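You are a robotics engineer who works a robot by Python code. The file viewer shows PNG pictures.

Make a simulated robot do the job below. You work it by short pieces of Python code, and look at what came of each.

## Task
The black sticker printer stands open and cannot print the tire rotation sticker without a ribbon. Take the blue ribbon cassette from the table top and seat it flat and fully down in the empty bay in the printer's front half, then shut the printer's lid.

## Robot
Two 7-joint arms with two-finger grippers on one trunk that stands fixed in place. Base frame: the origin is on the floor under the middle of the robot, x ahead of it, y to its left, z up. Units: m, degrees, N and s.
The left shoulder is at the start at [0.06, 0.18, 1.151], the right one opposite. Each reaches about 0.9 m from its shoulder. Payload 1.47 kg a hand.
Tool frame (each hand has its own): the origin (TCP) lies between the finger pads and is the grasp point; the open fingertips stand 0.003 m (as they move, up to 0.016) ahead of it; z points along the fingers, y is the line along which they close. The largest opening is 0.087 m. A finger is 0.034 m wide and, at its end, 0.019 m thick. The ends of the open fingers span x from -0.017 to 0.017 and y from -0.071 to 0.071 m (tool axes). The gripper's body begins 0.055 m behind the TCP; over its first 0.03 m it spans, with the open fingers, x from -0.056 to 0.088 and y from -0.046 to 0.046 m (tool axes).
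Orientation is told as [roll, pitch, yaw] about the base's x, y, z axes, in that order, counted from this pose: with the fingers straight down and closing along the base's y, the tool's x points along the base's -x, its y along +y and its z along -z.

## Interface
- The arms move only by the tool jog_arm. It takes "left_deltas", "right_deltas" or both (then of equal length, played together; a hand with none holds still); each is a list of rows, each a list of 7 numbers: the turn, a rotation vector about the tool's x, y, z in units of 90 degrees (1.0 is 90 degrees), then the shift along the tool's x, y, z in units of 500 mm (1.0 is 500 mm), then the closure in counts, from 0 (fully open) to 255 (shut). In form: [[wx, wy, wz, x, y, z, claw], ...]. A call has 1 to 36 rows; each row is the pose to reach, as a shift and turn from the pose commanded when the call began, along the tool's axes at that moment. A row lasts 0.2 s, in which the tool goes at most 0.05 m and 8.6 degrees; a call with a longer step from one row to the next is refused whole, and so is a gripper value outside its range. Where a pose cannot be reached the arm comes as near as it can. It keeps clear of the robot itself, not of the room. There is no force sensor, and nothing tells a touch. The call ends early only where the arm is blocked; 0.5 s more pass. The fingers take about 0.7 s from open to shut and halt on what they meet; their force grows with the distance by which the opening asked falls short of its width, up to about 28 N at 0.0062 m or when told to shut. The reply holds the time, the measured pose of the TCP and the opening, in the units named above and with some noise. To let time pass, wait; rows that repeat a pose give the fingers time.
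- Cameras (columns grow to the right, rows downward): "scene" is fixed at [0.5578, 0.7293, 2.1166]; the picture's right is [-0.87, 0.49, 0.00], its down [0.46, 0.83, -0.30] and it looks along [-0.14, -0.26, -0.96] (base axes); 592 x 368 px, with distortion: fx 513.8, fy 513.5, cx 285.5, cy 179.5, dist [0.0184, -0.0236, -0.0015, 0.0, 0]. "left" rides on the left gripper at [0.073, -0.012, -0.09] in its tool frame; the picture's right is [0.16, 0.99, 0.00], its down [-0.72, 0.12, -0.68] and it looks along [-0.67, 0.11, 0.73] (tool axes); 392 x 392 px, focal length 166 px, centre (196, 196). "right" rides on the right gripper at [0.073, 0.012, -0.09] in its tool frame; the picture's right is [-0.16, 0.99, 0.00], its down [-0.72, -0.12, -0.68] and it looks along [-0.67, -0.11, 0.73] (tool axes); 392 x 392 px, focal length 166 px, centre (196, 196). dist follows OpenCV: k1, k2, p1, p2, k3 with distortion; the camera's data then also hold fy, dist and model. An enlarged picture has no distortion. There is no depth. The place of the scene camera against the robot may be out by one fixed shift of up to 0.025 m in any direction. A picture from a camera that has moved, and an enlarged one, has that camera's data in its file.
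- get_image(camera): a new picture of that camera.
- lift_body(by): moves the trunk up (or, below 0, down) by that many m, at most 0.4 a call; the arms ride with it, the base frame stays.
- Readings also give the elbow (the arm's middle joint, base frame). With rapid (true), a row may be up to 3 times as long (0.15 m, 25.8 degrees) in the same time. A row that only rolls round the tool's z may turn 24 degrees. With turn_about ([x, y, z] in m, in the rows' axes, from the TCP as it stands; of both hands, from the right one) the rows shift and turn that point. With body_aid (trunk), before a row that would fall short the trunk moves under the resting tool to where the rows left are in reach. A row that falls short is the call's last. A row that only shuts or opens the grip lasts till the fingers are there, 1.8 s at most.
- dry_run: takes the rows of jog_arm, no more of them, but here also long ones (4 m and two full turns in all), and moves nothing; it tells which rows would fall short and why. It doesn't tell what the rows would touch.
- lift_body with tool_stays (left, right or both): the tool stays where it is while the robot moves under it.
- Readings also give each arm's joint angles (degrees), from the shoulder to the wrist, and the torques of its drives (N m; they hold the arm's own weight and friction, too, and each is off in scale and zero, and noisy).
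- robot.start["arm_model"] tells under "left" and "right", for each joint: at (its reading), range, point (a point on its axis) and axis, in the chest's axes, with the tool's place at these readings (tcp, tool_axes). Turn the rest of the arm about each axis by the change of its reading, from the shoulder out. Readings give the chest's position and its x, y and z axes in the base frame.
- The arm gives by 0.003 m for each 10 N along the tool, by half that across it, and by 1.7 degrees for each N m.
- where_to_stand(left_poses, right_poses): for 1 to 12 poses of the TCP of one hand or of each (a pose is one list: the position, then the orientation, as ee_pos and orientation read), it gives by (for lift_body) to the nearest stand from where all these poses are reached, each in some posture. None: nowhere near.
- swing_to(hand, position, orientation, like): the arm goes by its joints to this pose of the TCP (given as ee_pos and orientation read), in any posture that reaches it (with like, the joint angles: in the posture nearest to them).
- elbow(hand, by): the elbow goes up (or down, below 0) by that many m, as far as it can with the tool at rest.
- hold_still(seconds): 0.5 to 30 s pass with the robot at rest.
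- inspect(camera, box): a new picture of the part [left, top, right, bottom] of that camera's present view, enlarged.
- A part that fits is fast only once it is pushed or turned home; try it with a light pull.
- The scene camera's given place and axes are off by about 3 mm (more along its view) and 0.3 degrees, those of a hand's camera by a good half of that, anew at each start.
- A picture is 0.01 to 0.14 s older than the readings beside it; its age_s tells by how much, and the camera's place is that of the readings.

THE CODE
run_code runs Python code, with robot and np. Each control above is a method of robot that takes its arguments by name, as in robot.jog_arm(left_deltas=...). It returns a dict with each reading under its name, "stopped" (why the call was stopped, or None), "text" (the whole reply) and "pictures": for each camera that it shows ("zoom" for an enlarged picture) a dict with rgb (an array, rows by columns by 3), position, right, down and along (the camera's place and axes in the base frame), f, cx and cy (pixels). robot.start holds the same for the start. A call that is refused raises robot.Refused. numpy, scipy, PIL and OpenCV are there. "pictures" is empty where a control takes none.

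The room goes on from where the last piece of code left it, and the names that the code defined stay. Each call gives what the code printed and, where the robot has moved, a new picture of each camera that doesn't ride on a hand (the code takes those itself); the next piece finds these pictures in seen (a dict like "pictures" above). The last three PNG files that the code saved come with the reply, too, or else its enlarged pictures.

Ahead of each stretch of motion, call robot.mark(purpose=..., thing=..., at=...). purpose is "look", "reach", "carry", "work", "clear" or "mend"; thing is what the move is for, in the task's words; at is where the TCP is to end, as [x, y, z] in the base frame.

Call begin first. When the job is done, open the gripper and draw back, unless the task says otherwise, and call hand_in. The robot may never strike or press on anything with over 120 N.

Request:
begin()

```text
The code runs in /workdir/runs/start0.
clock: 0.0
left_ee_pos: [0.3768, 0.4194, 1.3992]
left_orientation: [0.0, -0.1, 0.0]
left_gripper_width: 0.0868
left_joint angles: [14.6, -3.7, 1.2, 77.2, -19.8, 100.9, -18.2]
left_joint torques: [-0.77, -11.03, 4.86, -8.15, -0.05, -0.01, -0.11]
left_elbow: [0.0751, 0.3076, 1.4947]
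right_ee_pos: [0.3928, 0.0217, 1.396]
right_orientation: [-0.1, 0.0, 0.0]
right_gripper_width: 0.0867
right_joint angles: [-31.4, 16.8, 18.8, 80.0, -18.3, 99.5, 49.6]
right_joint torques: [-3.42, -11.42, 3.25, -7.0, 0.18, 0.08, -0.28]
right_elbow: [0.1733, -0.2189, 1.4971]
trunk travel left (down, up): [-0.15, 0.08]
chest position: [0.0303, -0.0002, 1.1505]
chest axes: [[1.0, -0.0002, 0.0], [0.0002, 1.0, 0.0], [0.0, 0.0, 1.0]]
at 0 s; pictures: scene
```

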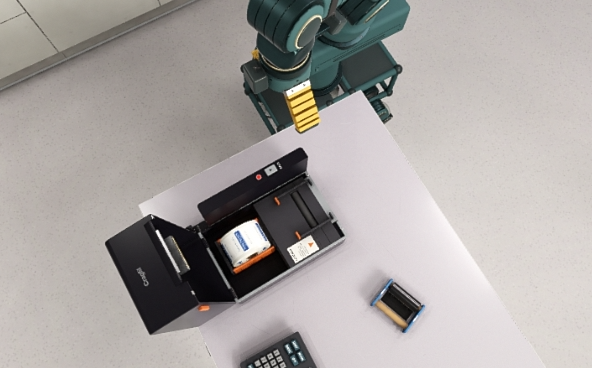

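```python
import json
print({k:v for k,v in robot.start.items() if k not in('pictures','text')})
print({k:v for k,v in robot.start['pictures']['scene'].items() if k!='rgb'})
from PIL import Image
def save(p,name,scale=1):
    im=Image.fromarray(np.asarray(p['rgb']).astype(np.uint8))
    if scale!=1: im=im.resize((int(im.width*scale),int(im.height*scale)),Image.LANCZOS)
    im.save(name)
def info(p): return {k:v for k,v in p.items() if k!='rgb'}
z1=robot.inspect(camera='scene',box=[190,130,360,310])['pictures']
print(z1.keys()); z1=z1['zoom']; print(info(z1), z1['rgb'].shape)
z2=robot.inspect(camera='scene',box=[360,265,440,345])['pictures']['zoom']; print(info(z2))
z3=robot.inspect(camera='scene',box=[95,195,245,345])['pictures']['zoom']; print(info(z3))
save(z1,'z1.png');save(z2,'z2.png');save(z3,'z3.png')
```

```text
{'stopped': None, 'clock': 0.0, 'left_ee_pos': [0.3768, 0.4194, 1.3992], 'left_orientation': [0.0, -0.1, 0.0], 'left_gripper_width': 0.0868, 'left_joint angles': [14.6, -3.7, 1.2, 77.2, -19.8, 100.9, -18.2], 'left_joint torques': [-0.77, -11.03, 4.86, -8.15, -0.05, -0.01, -0.11], 'left_elbow': [0.0751, 0.3076, 1.4947], 'right_ee_pos': [0.3928, 0.0217, 1.396], 'right_orientation': [-0.1, 0.0, 0.0], 'right_gripper_width': 0.0867, 'right_joint angles': [-31.4, 16.8, 18.8, 80.0, -18.3, 99.5, 49.6], 'right_joint torques': [-3.42, -11.42, 3.25, -7.0, 0.18, 0.08, -0.28], 'right_elbow': [0.1733, -0.2189, 1.4971], 'trunk travel left (down, up)': [-0.15, 0.08], 'chest position': [0.0303, -0.0002, 1.1505], 'chest axes': [[1.0, -0.0002, 0.0], [0.0002, 1.0, 0.0], [0.0, 0.0, 1.0]], 'arm_model': {'left': {'at': [14.63, -3.69, 1.19, 77.23, -19.78, 100.94, -18.18], 'range': [[-129.0, 129.0], [-84.0, 118.0], [-147.0, 147.0], [2.0, 147.0], [-164.0, 164.0], [-115.0, 115.0],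 [-172.0, 172.0]], 'point': [[0.03, 0.1229, -0.1556], [0.03, 0.1797, 0.0], [0.0232, 0.2154, 0.103], [0.0438, 0.3077, 0.3426], [0.1337, 0.3506, 0.3976], [0.3469, 0.4206, 0.441], [0.3469, 0.4206, 0.371]], 'axis': [[0.0, 0.3429, 0.9394], [-0.2525, 0.9089, -0.3318], [0.0622, -0.3269, -0.943], [-0.2325, 0.9141, -0.3323], [-0.9329, -0.3062, -0.1899], [-0.3119, 0.9501, 0.0], [0.0, 0.0, 1.0]], 'slides': [False, False, False, False, False, False, False], 'tcp': [0.3469, 0.4206, 0.2486], 'tool_axes': [[-1.0, 0.0002, 0.0], [0.0002, 1.0, 0.0], [0.0, 0.0, -1.0]]}, 'right': {'at': [-31.38, 16.77, 18.77, 79.96, -18.27, 99.51, 49.55], 'range': [[-129.0, 129.0], [-84.0, 118.0], [-147.0, 147.0], [2.0, 147.0], [-164.0, 164.0], [-115.0, 115.0], [-172.0, 172.0]], 'point': [[0.03, -0.1229, -0.1556], [0.03, -0.1797, 0.0], [0.0569, -0.2001, 0.1039], [0.1424, -0.218, 0.3461], [0.2164, -0.1494, 0.399], [0.3627, 0.022, 0.4368], [0.3626, 0.022, 0.3668]], 'axis': [[0.0, 0.3429, -0.9394], [-0.5207, 0.802, 0.2928], [0.2464, -0.1872, 0.9509], [-0.756, 0.5768, 0.3094], [0.6401, 0.7503, 0.1652], [-0.7608, 0.649, 0.0003], [-0.0003, 0.0002, -1.0]], 'slides': [False, False, False, False, False, False, False], 'tcp': [0.3626, 0.022, 0.2444], 'tool_axes': [[-1.0, 0.0004, 0.0003], [0.0004, 1.0, 0.0002], [-0.0003, 0.0002, -1.0]]}}}
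{'position': array([0.5578, 0.7293, 2.1166]), 'right': array([-0.8736,  0.4866,  0.    ]), 'down': array([ 0.4648,  0.8345, -0.2958]), 'along': array([-0.1439, -0.2584, -0.9553]), 'f': 513.8, 'cx': 285.5, 'cy': 179.5, 'fy': 513.5, 'dist': array([ 0.0184, -0.0236, -0.0015,  0.    ,  0.    ]), 'model': 'radial', 'age_s': 0.064}
dict_keys(['zoom'])
{'position': array([0.5578, 0.7293, 2.1166]), 'right': array([-0.8736,  0.4866,  0.    ]), 'down': array([ 0.4648,  0.8345, -0.2958]), 'along': array([-0.1439, -0.2584, -0.9553]), 'f': 1065.0, 'cx': 317.7, 'cy': 102.4, 'age_s': 0.064} (373, 592, 3)
{'position': array([0.5578, 0.7293, 2.1166]), 'right': array([-0.8736,  0.4866,  0.    ]), 'down': array([ 0.4648,  0.8345, -0.2958]), 'along': array([-0.1439, -0.2584, -0.9553]), 'f': 2395.3, 'cx': -237.4, 'cy': -398.7, 'age_s': 0.064}
{'position': array([0.5578, 0.7293, 2.1166]), 'right': array([-0.8736,  0.4866,  0.    ]), 'down': array([ 0.4648,  0.8345, -0.2958]), 'along': array([-0.1439, -0.2584, -0.9553]), 'f': 1277.9, 'cx': 582.7, 'cy': -38.7, 'age_s': 0.064}
at 0 s; pictures: z1.png, z2.png, z3.png
```

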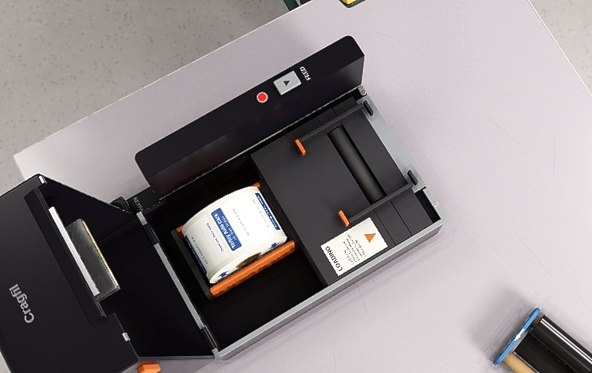

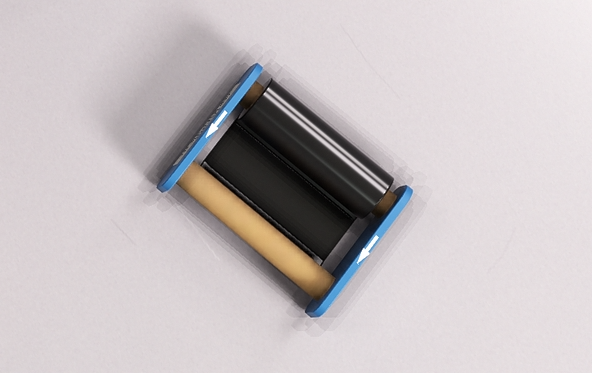

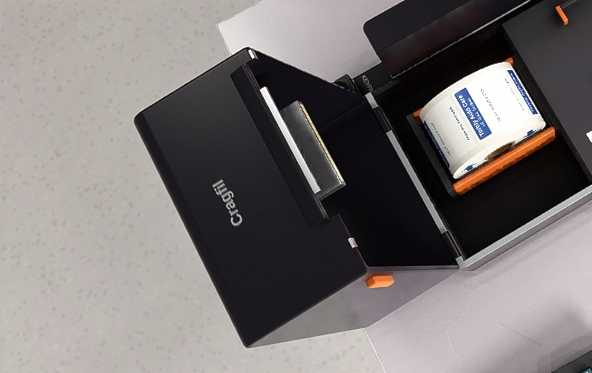

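```python
z4=robot.inspect(camera='scene',box=[255,175,350,270])['pictures']['zoom']; print(info(z4))
save(z4,'z4.png',2)
L=robot.get_image(camera='left')['pictures']['left']; R=robot.get_image(camera='right')['pictures']['right']
print(info(L));print(info(R))
save(L,'L.png',2);save(R,'R.png',2)
```

```text
{'position': array([0.5578, 0.7293, 2.1166]), 'right': array([-0.8736,  0.4866,  0.    ]), 'down': array([ 0.4648,  0.8345, -0.2958]), 'along': array([-0.1439, -0.2584, -0.9553]), 'f': 2017.1, 'cx': 229.2, 'cy': 17.7, 'age_s': 0.064}
{'position': array([0.3046, 0.41  , 1.4889]), 'right': array([-1.569e-01,  9.876e-01, -3.000e-04]), 'down': array([0.7236, 0.1151, 0.6805]), 'along': array([ 0.6721,  0.1066, -0.7327]), 'f': 165.6, 'cx': 196.0, 'cy': 196.0, 'age_s': 0.025}
{'position': array([0.3199, 0.0324, 1.4838]), 'right': array([ 1.590e-01,  9.872e-01, -5.000e-04]), 'down': array([ 0.7231, -0.116 ,  0.6809]), 'along': array([ 0.6722, -0.1085, -0.7323]), 'f': 165.6, 'cx': 196.0, 'cy': 196.0, 'age_s': 0.046}
at 0 s; pictures: z4.png, L.png, R.png
```

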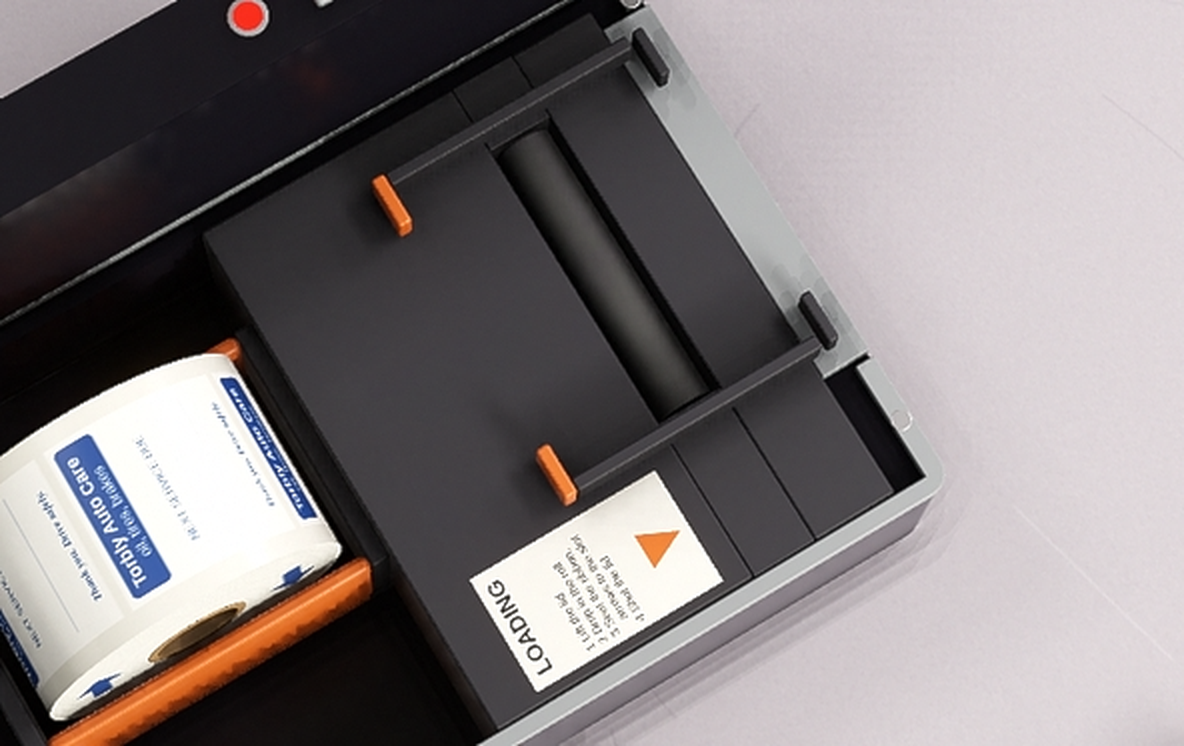

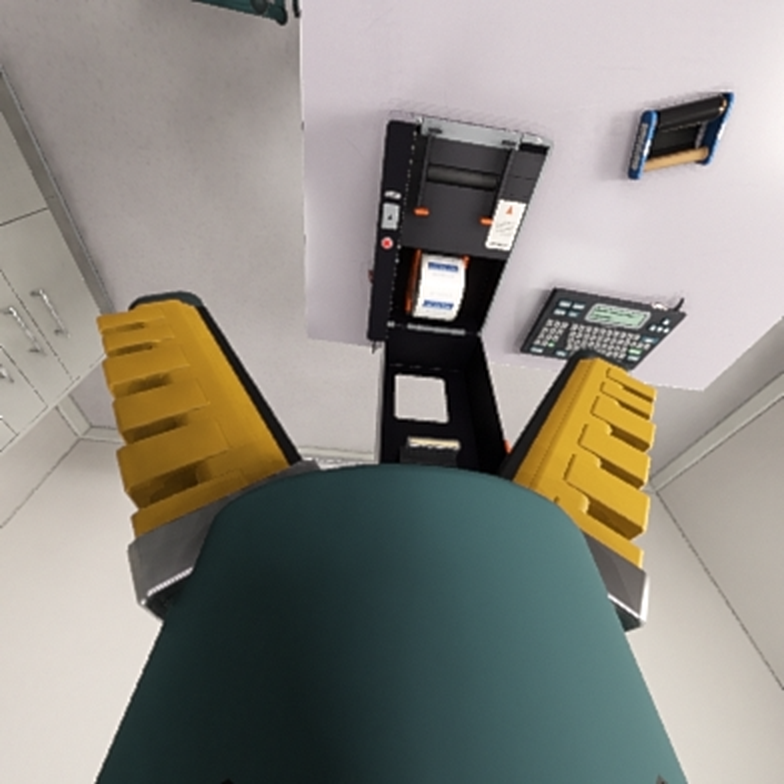

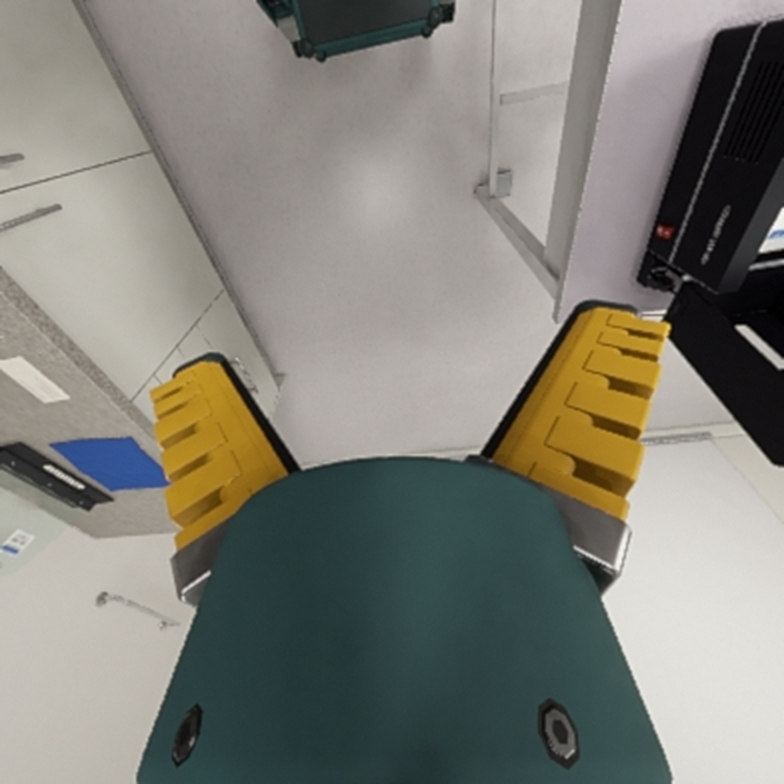

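```python
z5=robot.inspect(camera='scene',box=[283,228,325,270])['pictures']['zoom']; print(info(z5))
Image.fromarray(z5['rgb']).rotate(-120,expand=True,resample=Image.BICUBIC).save('z5.png')
l1=robot.inspect(camera='left',box=[180,45,280,145])['pictures']['zoom']; print(info(l1),l1['rgb'].shape)
l2=robot.inspect(camera='left',box=[305,35,375,105])['pictures']['zoom']; print(info(l2))
save(l1,'l1.png',2);save(l2,'l2.png',2)
```

```text
{'position': array([0.5578, 0.7293, 2.1166]), 'right': array([-0.8736,  0.4866,  0.    ]), 'down': array([ 0.4648,  0.8345, -0.2958]), 'along': array([-0.1439, -0.2584, -0.9553]), 'f': 4565.7, 'cx': 131.7, 'cy': -431.4, 'age_s': 0.064}
{'position': array([0.3046, 0.41  , 1.4889]), 'right': array([-1.569e-01,  9.876e-01, -3.000e-04]), 'down': array([0.7236, 0.1151, 0.6805]), 'along': array([ 0.6721,  0.1066, -0.7327]), 'f': 649.3, 'cx': 62.7, 'cy': 591.9, 'age_s': 0.025} (392, 392, 3)
{'position': array([0.3046, 0.41  , 1.4889]), 'right': array([-1.569e-01,  9.876e-01, -3.000e-04]), 'down': array([0.7236, 0.1151, 0.6805]), 'along': array([ 0.6721,  0.1066, -0.7327]), 'f': 927.5, 'cx': -610.4, 'cy': 901.6, 'age_s': 0.025}
at 0 s; pictures: z5.png, l1.png, l2.png
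```

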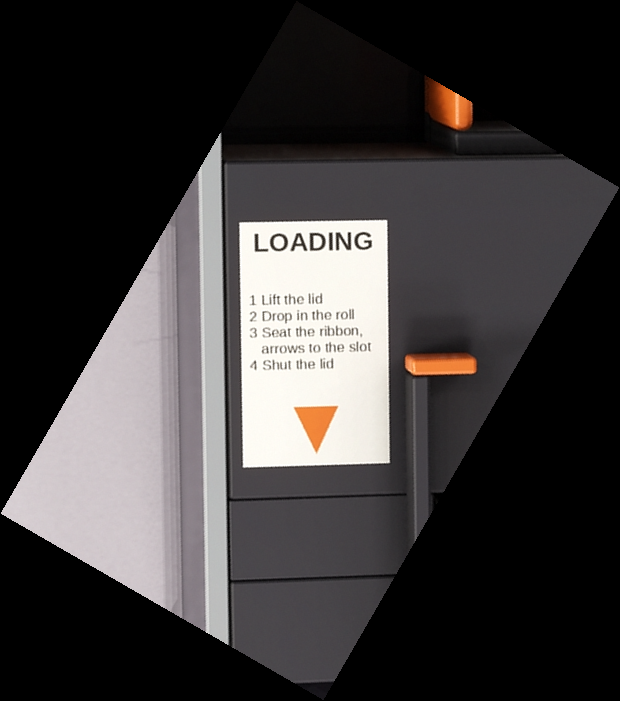

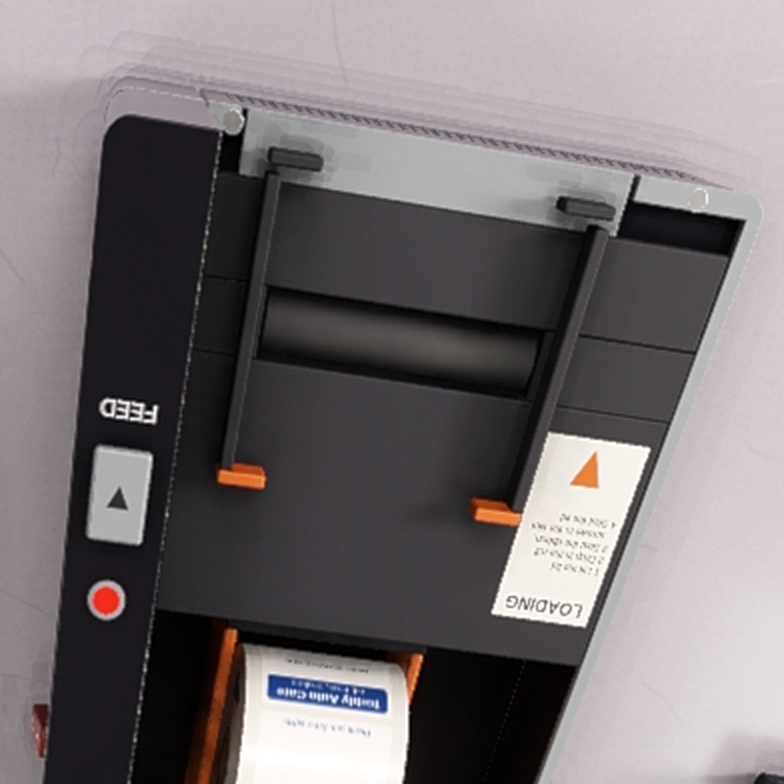

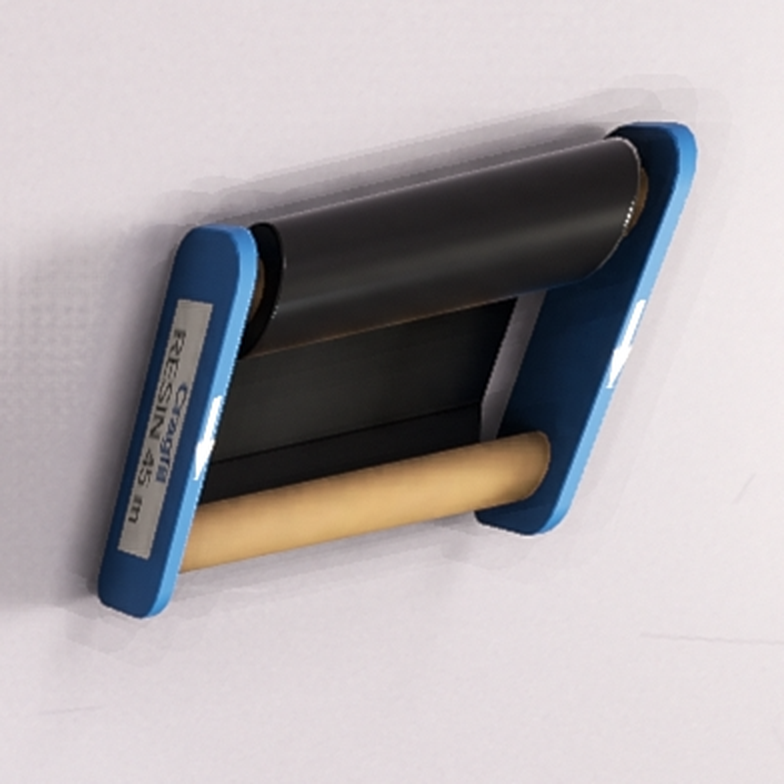

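```python
from scipy.optimize import least_squares
from scipy.spatial.transform import Rotation as Rot
def ray(p,u,v,s=1):
    # u,v in picture scaled by s
    u=(u+0.5)/s-0.5 if s!=1 else u; v=(v+0.5)/s-0.5 if s!=1 else v
    d=np.array(p['along'])+np.array(p['right'])*(u-p['cx'])/p['f']+np.array(p['down'])*(v-p['cy'])/p['f']
    return np.array(p['position'],float),d/np.linalg.norm(d)
def tri(rs):
    A=np.zeros((3,3));b=np.zeros(3)
    for o,d in rs:
        M=np.eye(3)-np.outer(d,d);A+=M;b+=M@o
    x=np.linalg.solve(A,b)
    return x,[np.round((np.eye(3)-np.outer(d,d))@(x-o),4) for o,d in rs]
def onz(r,z):
    o,d=r; return o+d*(z-o[2])/d[2]
def proj(p,X,s=1):
    d=np.array(X)-np.array(p['position']); zc=d@np.array(p['along'])
    u=p['cx']+p['f']*(d@np.array(p['right']))/zc; v=p['cy']+p['f']*(d@np.array(p['down']))/zc
    return np.array([(u+.5)*s-.5,(v+.5)*s-.5])
np.set_printoptions(precision=4,suppress=True)
C={'led':((247,16),(105,599)),'tip':((679,532),(595,452)),'lab1':((470,577),(491,614)),'lab2':((656,471),(550,432)),'lab3':((723,581),(650,447)),'lab4':((538,692),(585,627)),
'or1':((391,204),(242,473)),'or2':((556,474),(497,510)),'bk1':((652,55),(296,157)),'bk2':((820,318),(586,205)),'mag':((902,419),(699,197))}
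for k,(a,b) in C.items():
    print(k,tri([ray(z4,*a,2),ray(l1,*b,2)]))
C2={'arrA':((205,138),(199,480)),'arrB':((358,264),(611,388))}
for k,(a,b) in C2.items():
    print(k,tri([ray(z2,*a),ray(l2,*b,2)]))
g=robot.inspect(camera='scene',box=[265,65,345,145])['pictures']['zoom']; print(info(g)); save(g,'g.png',2)
r1=robot.inspect(camera='right',box=[292,0,392,160])['pictures']['zoom']; print(info(r1),r1['rgb'].shape); save(r1,'r1.png',2)
```

```text
led (array([0.4455, 0.4209, 1.0799]), [array([-0.0034,  0.0044, -0.001 ]), array([ 0.0034, -0.0044,  0.001 ])])
tip (array([0.4011, 0.5852, 0.9905]), [array([-0.004 ,  0.0026,  0.0002]), array([ 0.004 , -0.0026, -0.0002])])
lab1 (array([0.4587, 0.5682, 0.9898]), [array([-0.004 ,  0.0033, -0.0001]), array([ 0.004 , -0.0033,  0.0001])])
lab2 (array([0.3979, 0.5672, 0.9909]), [array([-0.0042,  0.0029,  0.0002]), array([ 0.0042, -0.0029, -0.0002])])
lab3 (array([0.397 , 0.6032, 0.9903]), [array([-0.0043,  0.0027,  0.0003]), array([ 0.0043, -0.0027, -0.0003])])
lab4 (array([0.4578, 0.6052, 0.9891]), [array([-0.004,  0.003,  0.   ]), array([ 0.004, -0.003, -0.   ])])
or1 (array([0.4261, 0.4648, 0.9944]), [array([-0.0043,  0.0042, -0.0005]), array([ 0.0043, -0.0042,  0.0005])])
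or2 (array([0.4233, 0.5557, 0.9963]), [array([-0.0046,  0.0035, -0.    ]), array([ 0.0046, -0.0035,  0.    ])])
bk1 (array([0.3393, 0.4626, 1.0002]), [array([-0.0043,  0.0031,  0.0001]), array([ 0.0043, -0.0031, -0.0001])])
bk2 (array([0.3366, 0.5526, 1.0002]), [array([-0.0042,  0.0023,  0.0005]), array([ 0.0042, -0.0023, -0.0005])])
mag (array([0.3298, 0.5878, 0.9937]), [array([-0.0044,  0.0021,  0.0006]), array([ 0.0044, -0.0021, -0.0006])])
arrA (array([0.3243, 0.7518, 0.9519]), [array([-0.004 ,  0.0015,  0.0008]), array([ 0.004 , -0.0015, -0.0008])])
arrB (array([0.293 , 0.8353, 0.9508]), [array([-0.0034,  0.0009,  0.0008]), array([ 0.0034, -0.0009, -0.0008])])
{'position': array([0.5578, 0.7293, 2.1166]), 'right': array([-0.8736,  0.4866,  0.    ]), 'down': array([ 0.4648,  0.8345, -0.2958]), 'along': array([-0.1439, -0.2584, -0.9553]), 'f': 2400.3, 'cx': 204.9, 'cy': 534.1, 'age_s': 0.064}
{'position': array([0.3199, 0.0324, 1.4838]), 'right': array([ 0.159 ,  0.9872, -0.0005]), 'down': array([ 0.7231, -0.116 ,  0.6809]), 'along': array([ 0.6722, -0.1085, -0.7323]), 'f': 405.8, 'cx': -88.2, 'cy': 480.2, 'age_s': 0.046} (392, 392, 3)
at 0 s; pictures: g.png, r1.png
```

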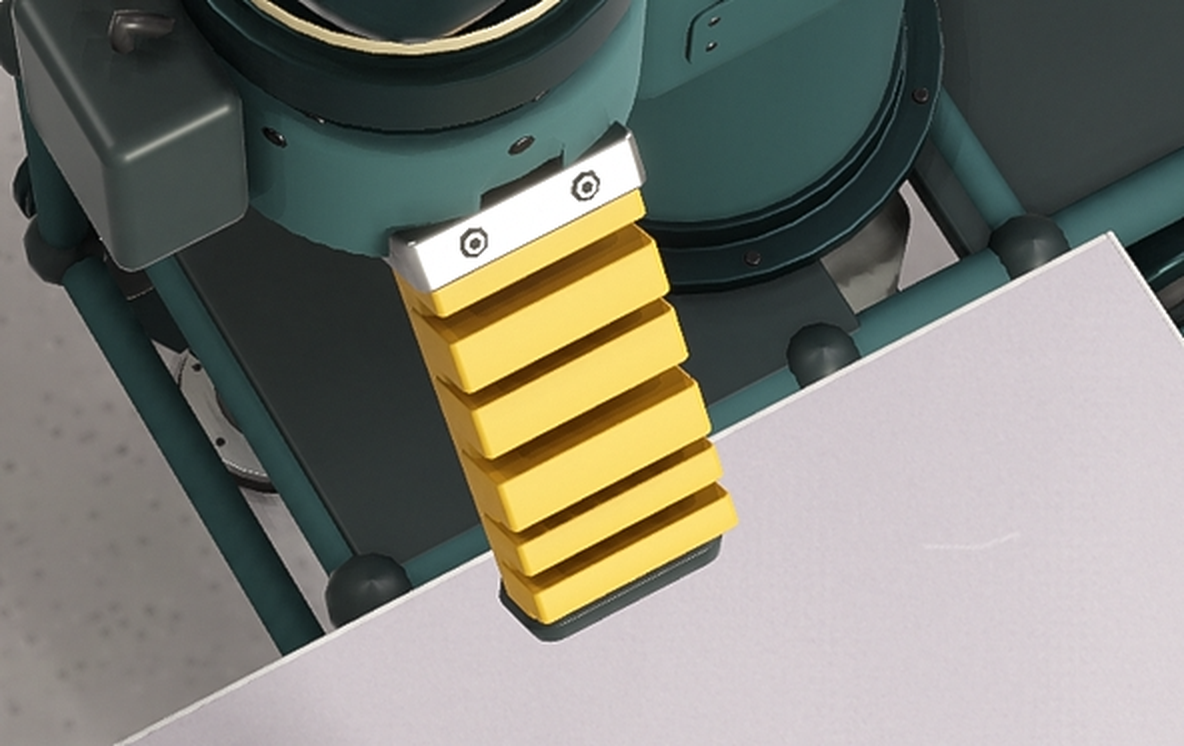

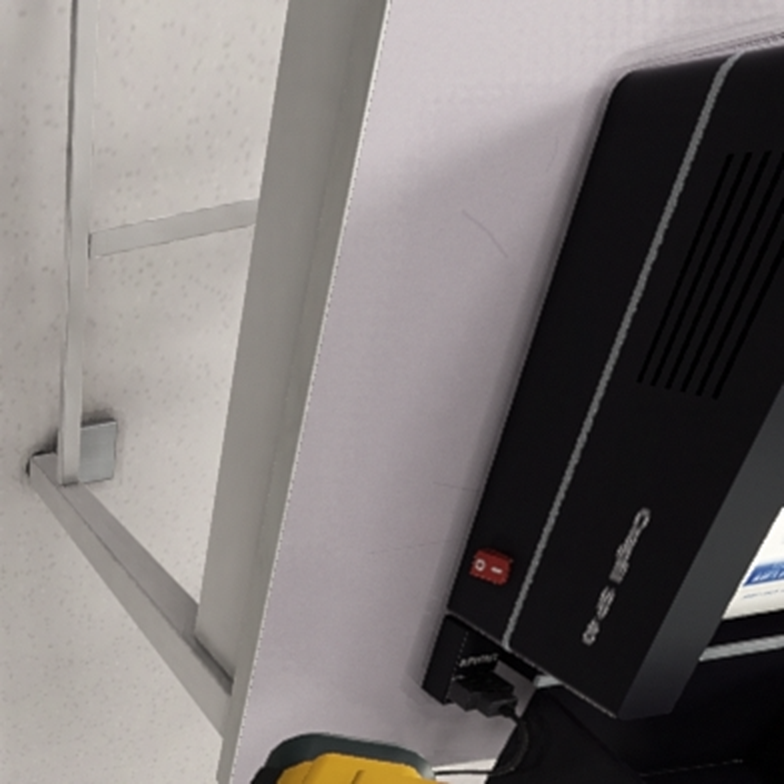

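```python
ts=robot.inspect(camera='scene',box=[110,185,170,230])['pictures']['zoom']
tl=robot.inspect(camera='left',box=[135,125,200,190])['pictures']['zoom']
tr=robot.inspect(camera='right',box=[270,100,345,175])['pictures']['zoom']
save(ts,'ts.png',2);save(tl,'tl.png',2);save(tr,'tr.png',2)
```

```text
at 0 s; pictures: ts.png, tl.png, tr.png
```

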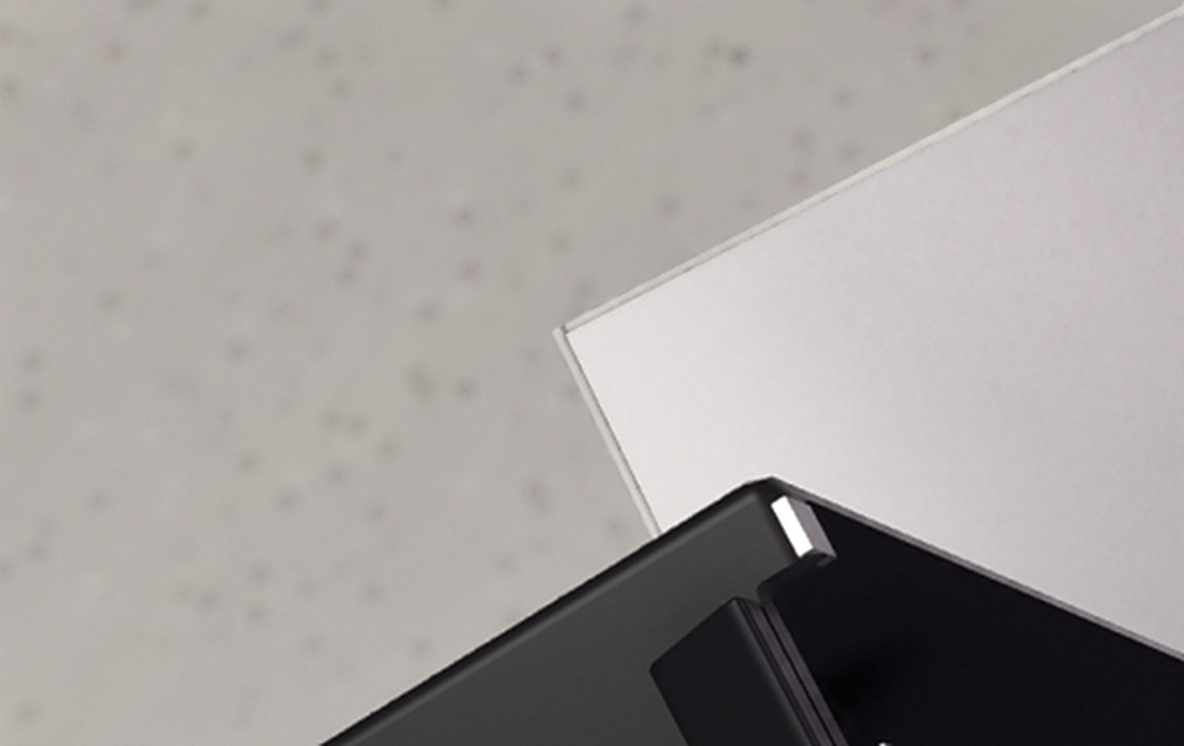

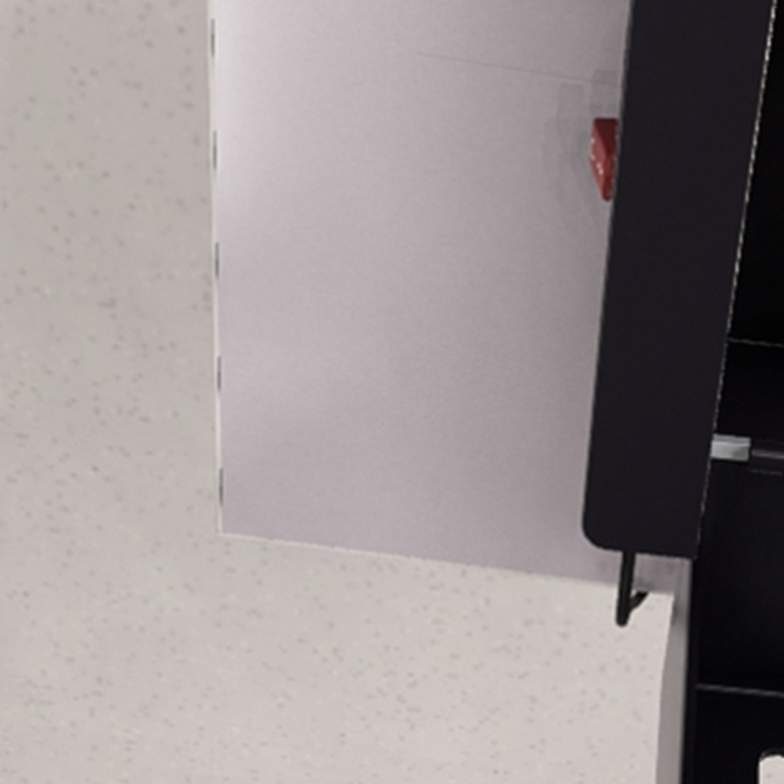

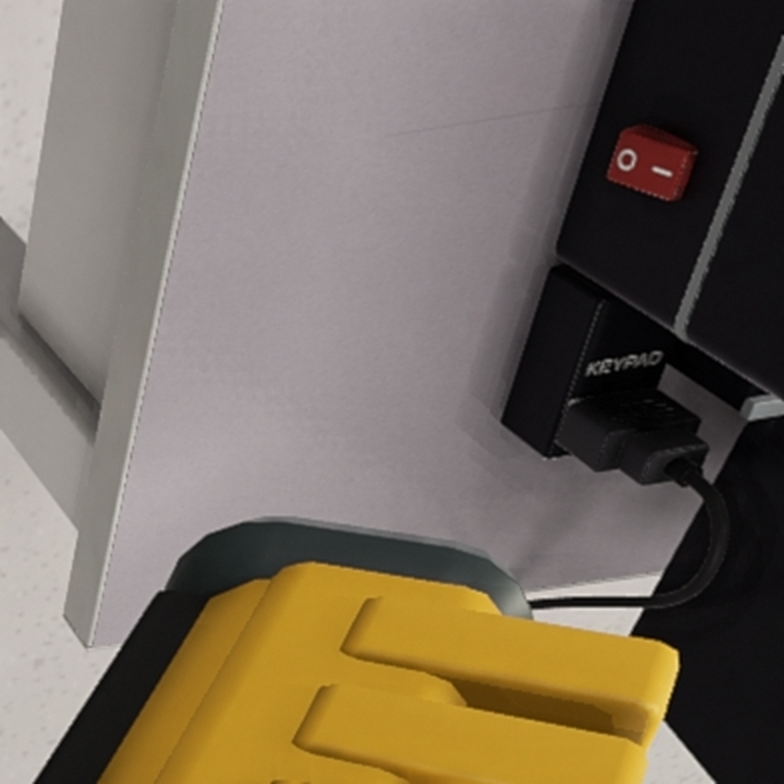

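```python
print(tri([ray(tl,219,534,2),ray(tr,90,648,2)]))
# bundle: camera offsets
def adj(p,t,w):
    q=dict(p); Rm=Rot.from_rotvec(w).as_matrix()
    q['position']=np.array(p['position'])+t
    for k in('right','down','along'): q[k]=Rm@np.array(p[k])
    return q
obs=[]
for k,(a,b) in C.items():
    sg=1 if k[:2] not in('or','bk') else 3
    obs+= [(k,'S',z4,a,2,sg),(k,'L',l1,b,2,sg)]
for k,(a,b) in C2.items(): obs+=[(k,'S',z2,a,1,1.5),(k,'L',l2,b,2,1.5)]
obs+=[('tc','S',ts,(554,330),2,1),('tc','L',tl,(219,535),2,1),('tc','R',tr,(90,648),2,1)]
names=sorted({o[0] for o in obs})
X0=np.array([tri([ray(o[2],*o[3],o[4]) for o in obs if o[0]==n])[0] for n in names])
def res(x):
    cams={c:(x[6*i:6*i+3],x[6*i+3:6*i+6]) for i,c in enumerate('SLR')}
    P=x[18:].reshape(-1,3); r=[]
    for n,c,p,uv,s,sg in obs:
        r+=list((proj(adj(p,*cams[c]),P[names.index(n)],s)-uv)/(1.5*sg))
    r+=list(cams['S'][0]/0.014)+list(cams['S'][1]/np.radians(0.2))
    for c in 'LR': r+=list(cams[c][0]/0.0012)+list(cams[c][1]/np.radians(0.15))
    r+=list((proj(adj(g,*cams['S']),[0.3768,0.4194+0.069,1.400],2)-(641,573))/12)
    return np.array(r)
sol=least_squares(res,np.r_[np.zeros(18),X0.ravel()])
print(sol.x[:18].reshape(3,6),sol.cost)
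for n,P in zip(names,sol.x[18:].reshape(-1,3)): print(n,P)
Sadj=(sol.x[:3],sol.x[3:6])
b1=robot.inspect(camera='scene',box=[265,180,335,245])['pictures']['zoom']
c1=robot.inspect(camera='scene',box=[366,274,430,338])['pictures']['zoom']
b2=robot.inspect(camera='left',box=[200,55,265,120])['pictures']['zoom']
def bright(p,name,s=2,gam=0.6):
    a=(255*(np.asarray(p['rgb'])/255.)**gam).astype(np.uint8); save({'rgb':a},name,s)
bright(b1,'b1.png',3);save(c1,'c1.png',3);bright(b2,'b2.png',3)
```

```text
(array([0.7094, 0.2963, 0.9181]), [array([0.0008, 0.    , 0.0006]), array([-0.0008, -0.    , -0.0006])])
[[-0.0009  0.0071 -0.0035  0.0005  0.0033 -0.0027]
 [ 0.0011 -0.0003 -0.0002  0.0002 -0.0019  0.0011]
 [ 0.0002 -0.0002  0.     -0.0005 -0.0005 -0.0006]] 4.814644611085524
arrA [0.3224 0.7588 0.9438]
arrB [0.291  0.8431 0.9428]
bk1 [0.3374 0.4665 0.9925]
bk2 [0.3347 0.5575 0.9914]
lab1 [0.4577 0.5727 0.9862]
lab2 [0.3967 0.572  0.9849]
lab3 [0.3958 0.6082 0.9842]
lab4 [0.4568 0.6099 0.9852]
led [0.4438 0.4251 1.0796]
mag [0.3278 0.5932 0.9846]
or1 [0.4248 0.4688 0.9915]
or2 [0.4222 0.5602 0.9914]
tc [0.7122 0.2964 0.9168]
tip [0.4    0.59   0.9846]
at 0 s; pictures: b1.png, c1.png, b2.png
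```

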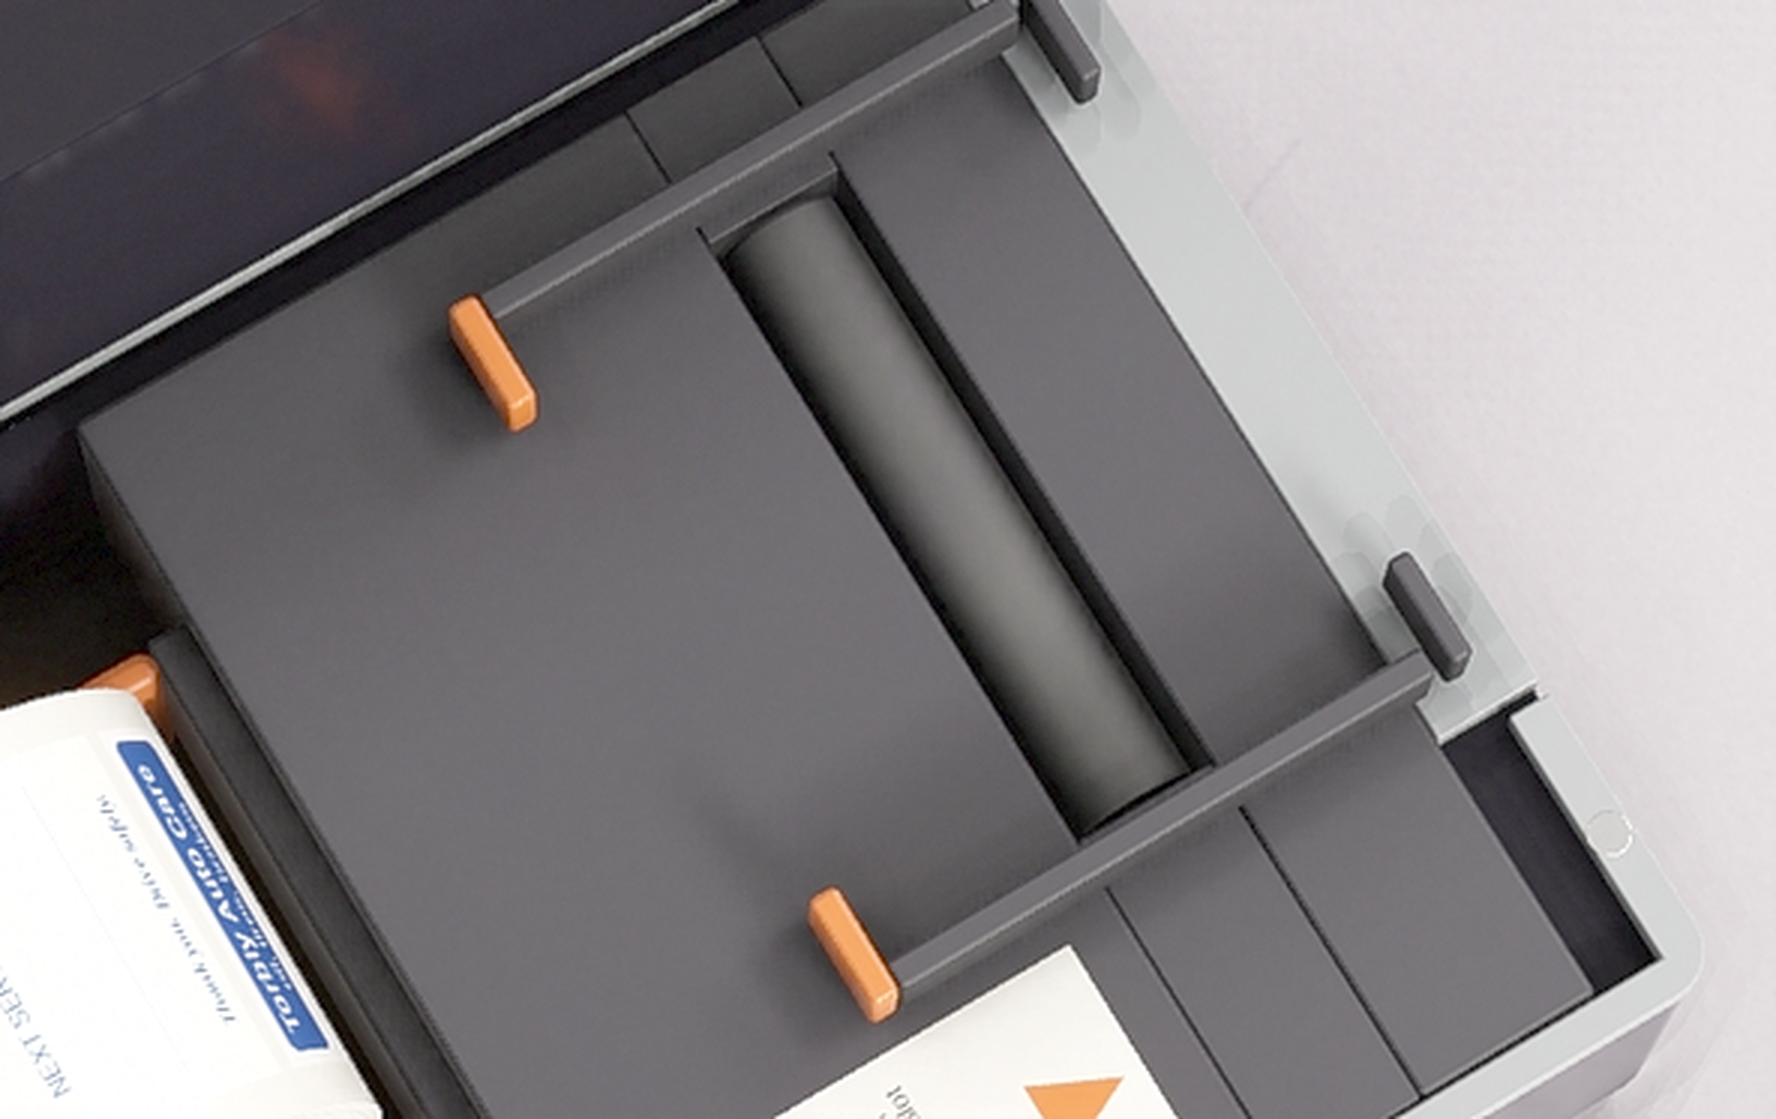

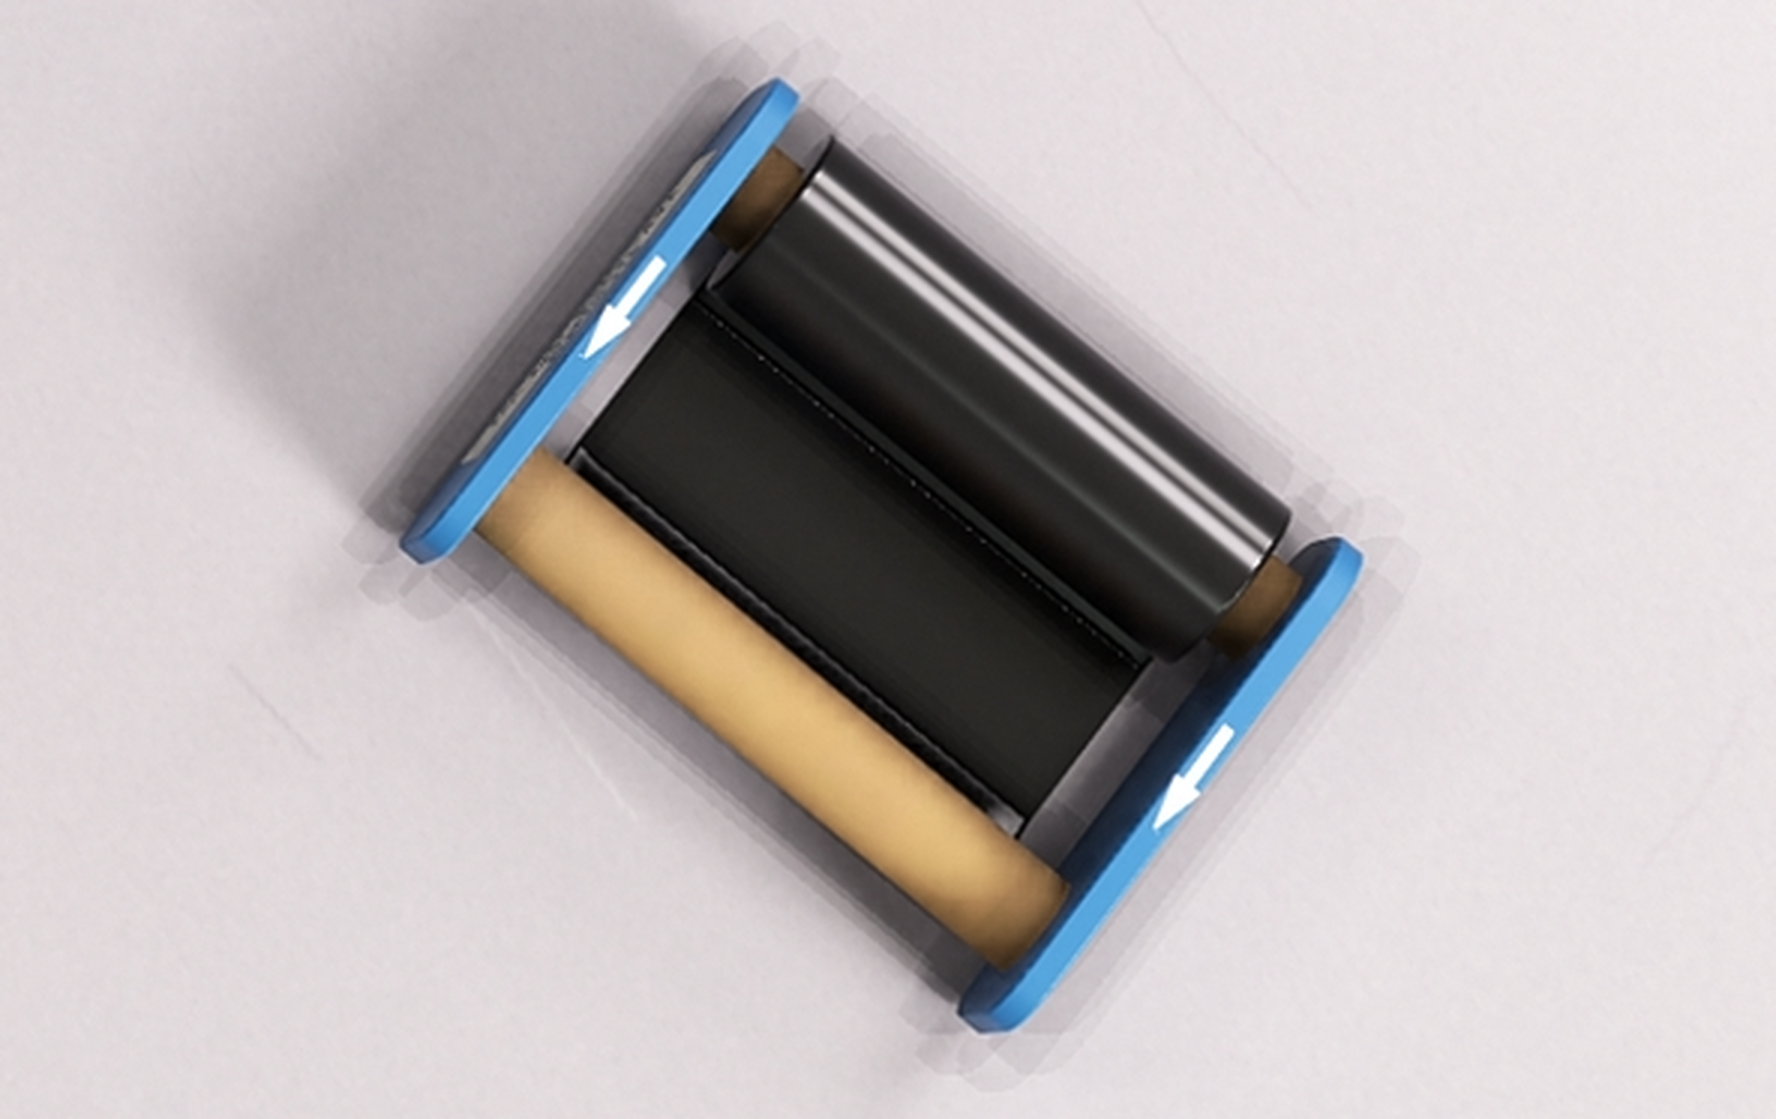

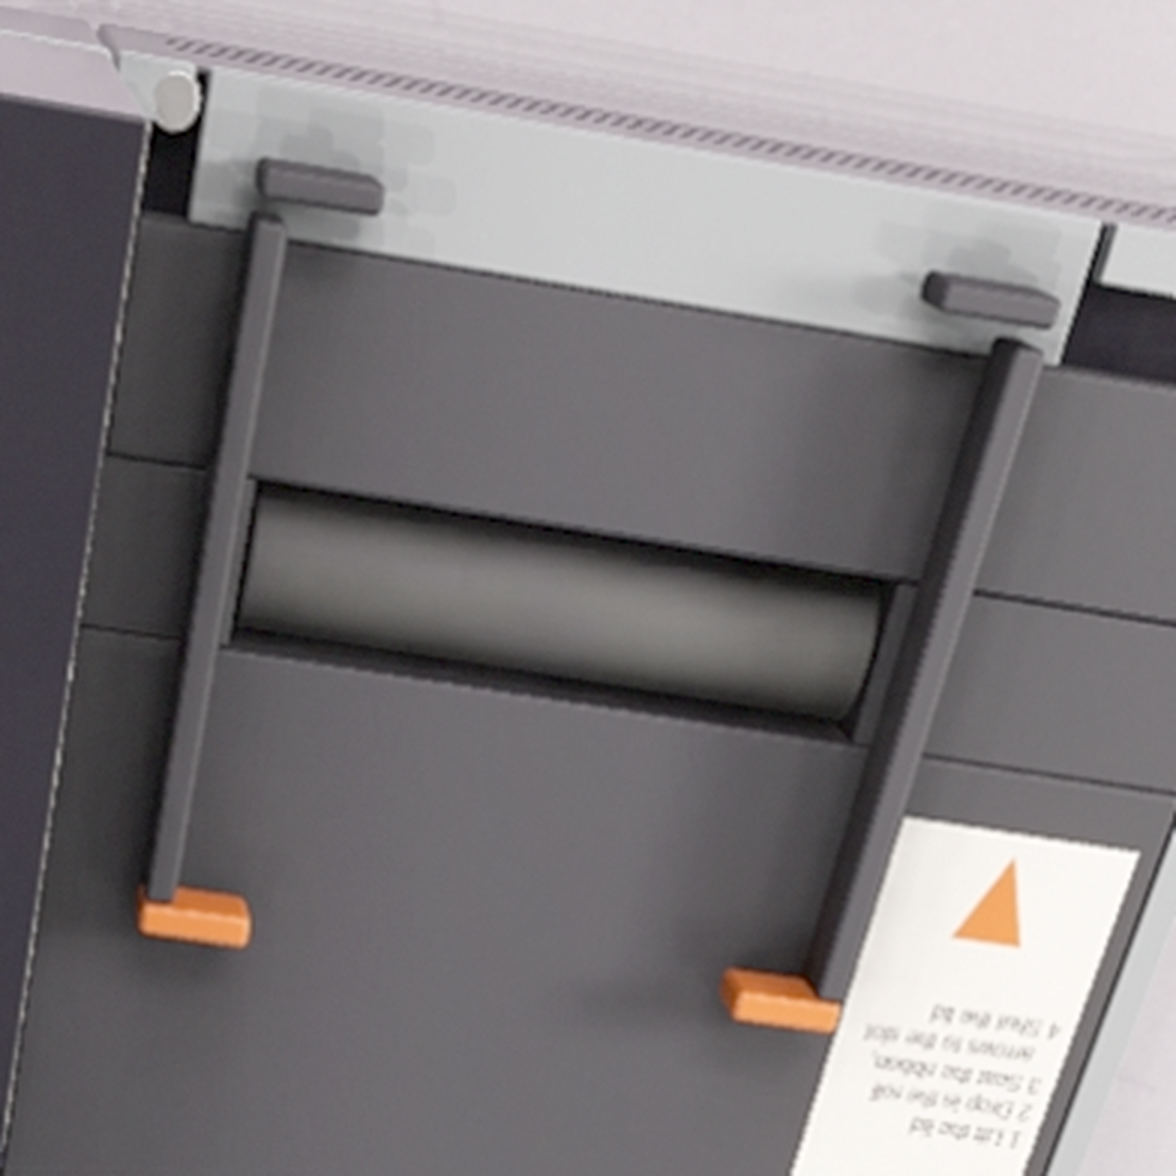

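```python
import cv2
def SA(p): return adj(p,*Sadj)
def ortho(p,c,yaw,z,half=0.07,res=0.000125,gam=0.7,grid=0.01):
    n=int(2*half/res); a=np.radians(yaw); ex=np.array([np.cos(a),np.sin(a),0]);ey=np.array([-np.sin(a),np.cos(a),0])
    u=(np.arange(n)-n/2)*res
    P=np.array([c[0],c[1],z])+u[None,:,None]*ex-u[:,None,None]*ey
    d=P-np.array(p['position']); zc=d@np.array(p['along'])
    U=p['cx']+p['f']*(d@np.array(p['right']))/zc;V=p['cy']+p['f']*(d@np.array(p['down']))/zc
    im=cv2.remap((255*(np.asarray(p['rgb'])/255.)**gam).astype(np.uint8),U.astype(np.float32),V.astype(np.float32),cv2.INTER_CUBIC)
    ov=im.copy()
    if grid:
        for k in range(-int(half/grid),int(half/grid)+1):
            i=int(round(n/2+k*grid/res)); col=(255,0,0) if k==0 else (0,200,0)
            cv2.line(ov,(i,0),(i,n),col,1);cv2.line(ov,(0,i),(n,i),col,1)
            cv2.putText(ov,str(int(round(k*grid*1000))),(i+2,12),0,0.4,(255,0,0),1);cv2.putText(ov,str(int(round(-k*grid*1000))),(2,i-2),0,0.4,(255,0,0),1)
    return cv2.addWeighted(im,0.5,ov,0.5,0)
Image.fromarray(ortho(SA(c1),(0.299,0.798),20.4,0.948)).save('o1.png')
Image.fromarray(ortho(SA(z4),(0.380,0.513),1.7,0.992)).save('o2.png')
for yaw in (110.4,-69.6):
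    print(yaw,robot.where_to_stand(left_poses=[[0.299,0.798,0.93,0,0,yaw],[0.38,0.513,1.0,0,0,yaw+161.3-360 if yaw>0 else yaw+161.3]])['text'])
```

```text
110.4 by: 0.0
-69.6 by: 0.0
at 0 s; pictures: scene, o1.png, o2.png
```

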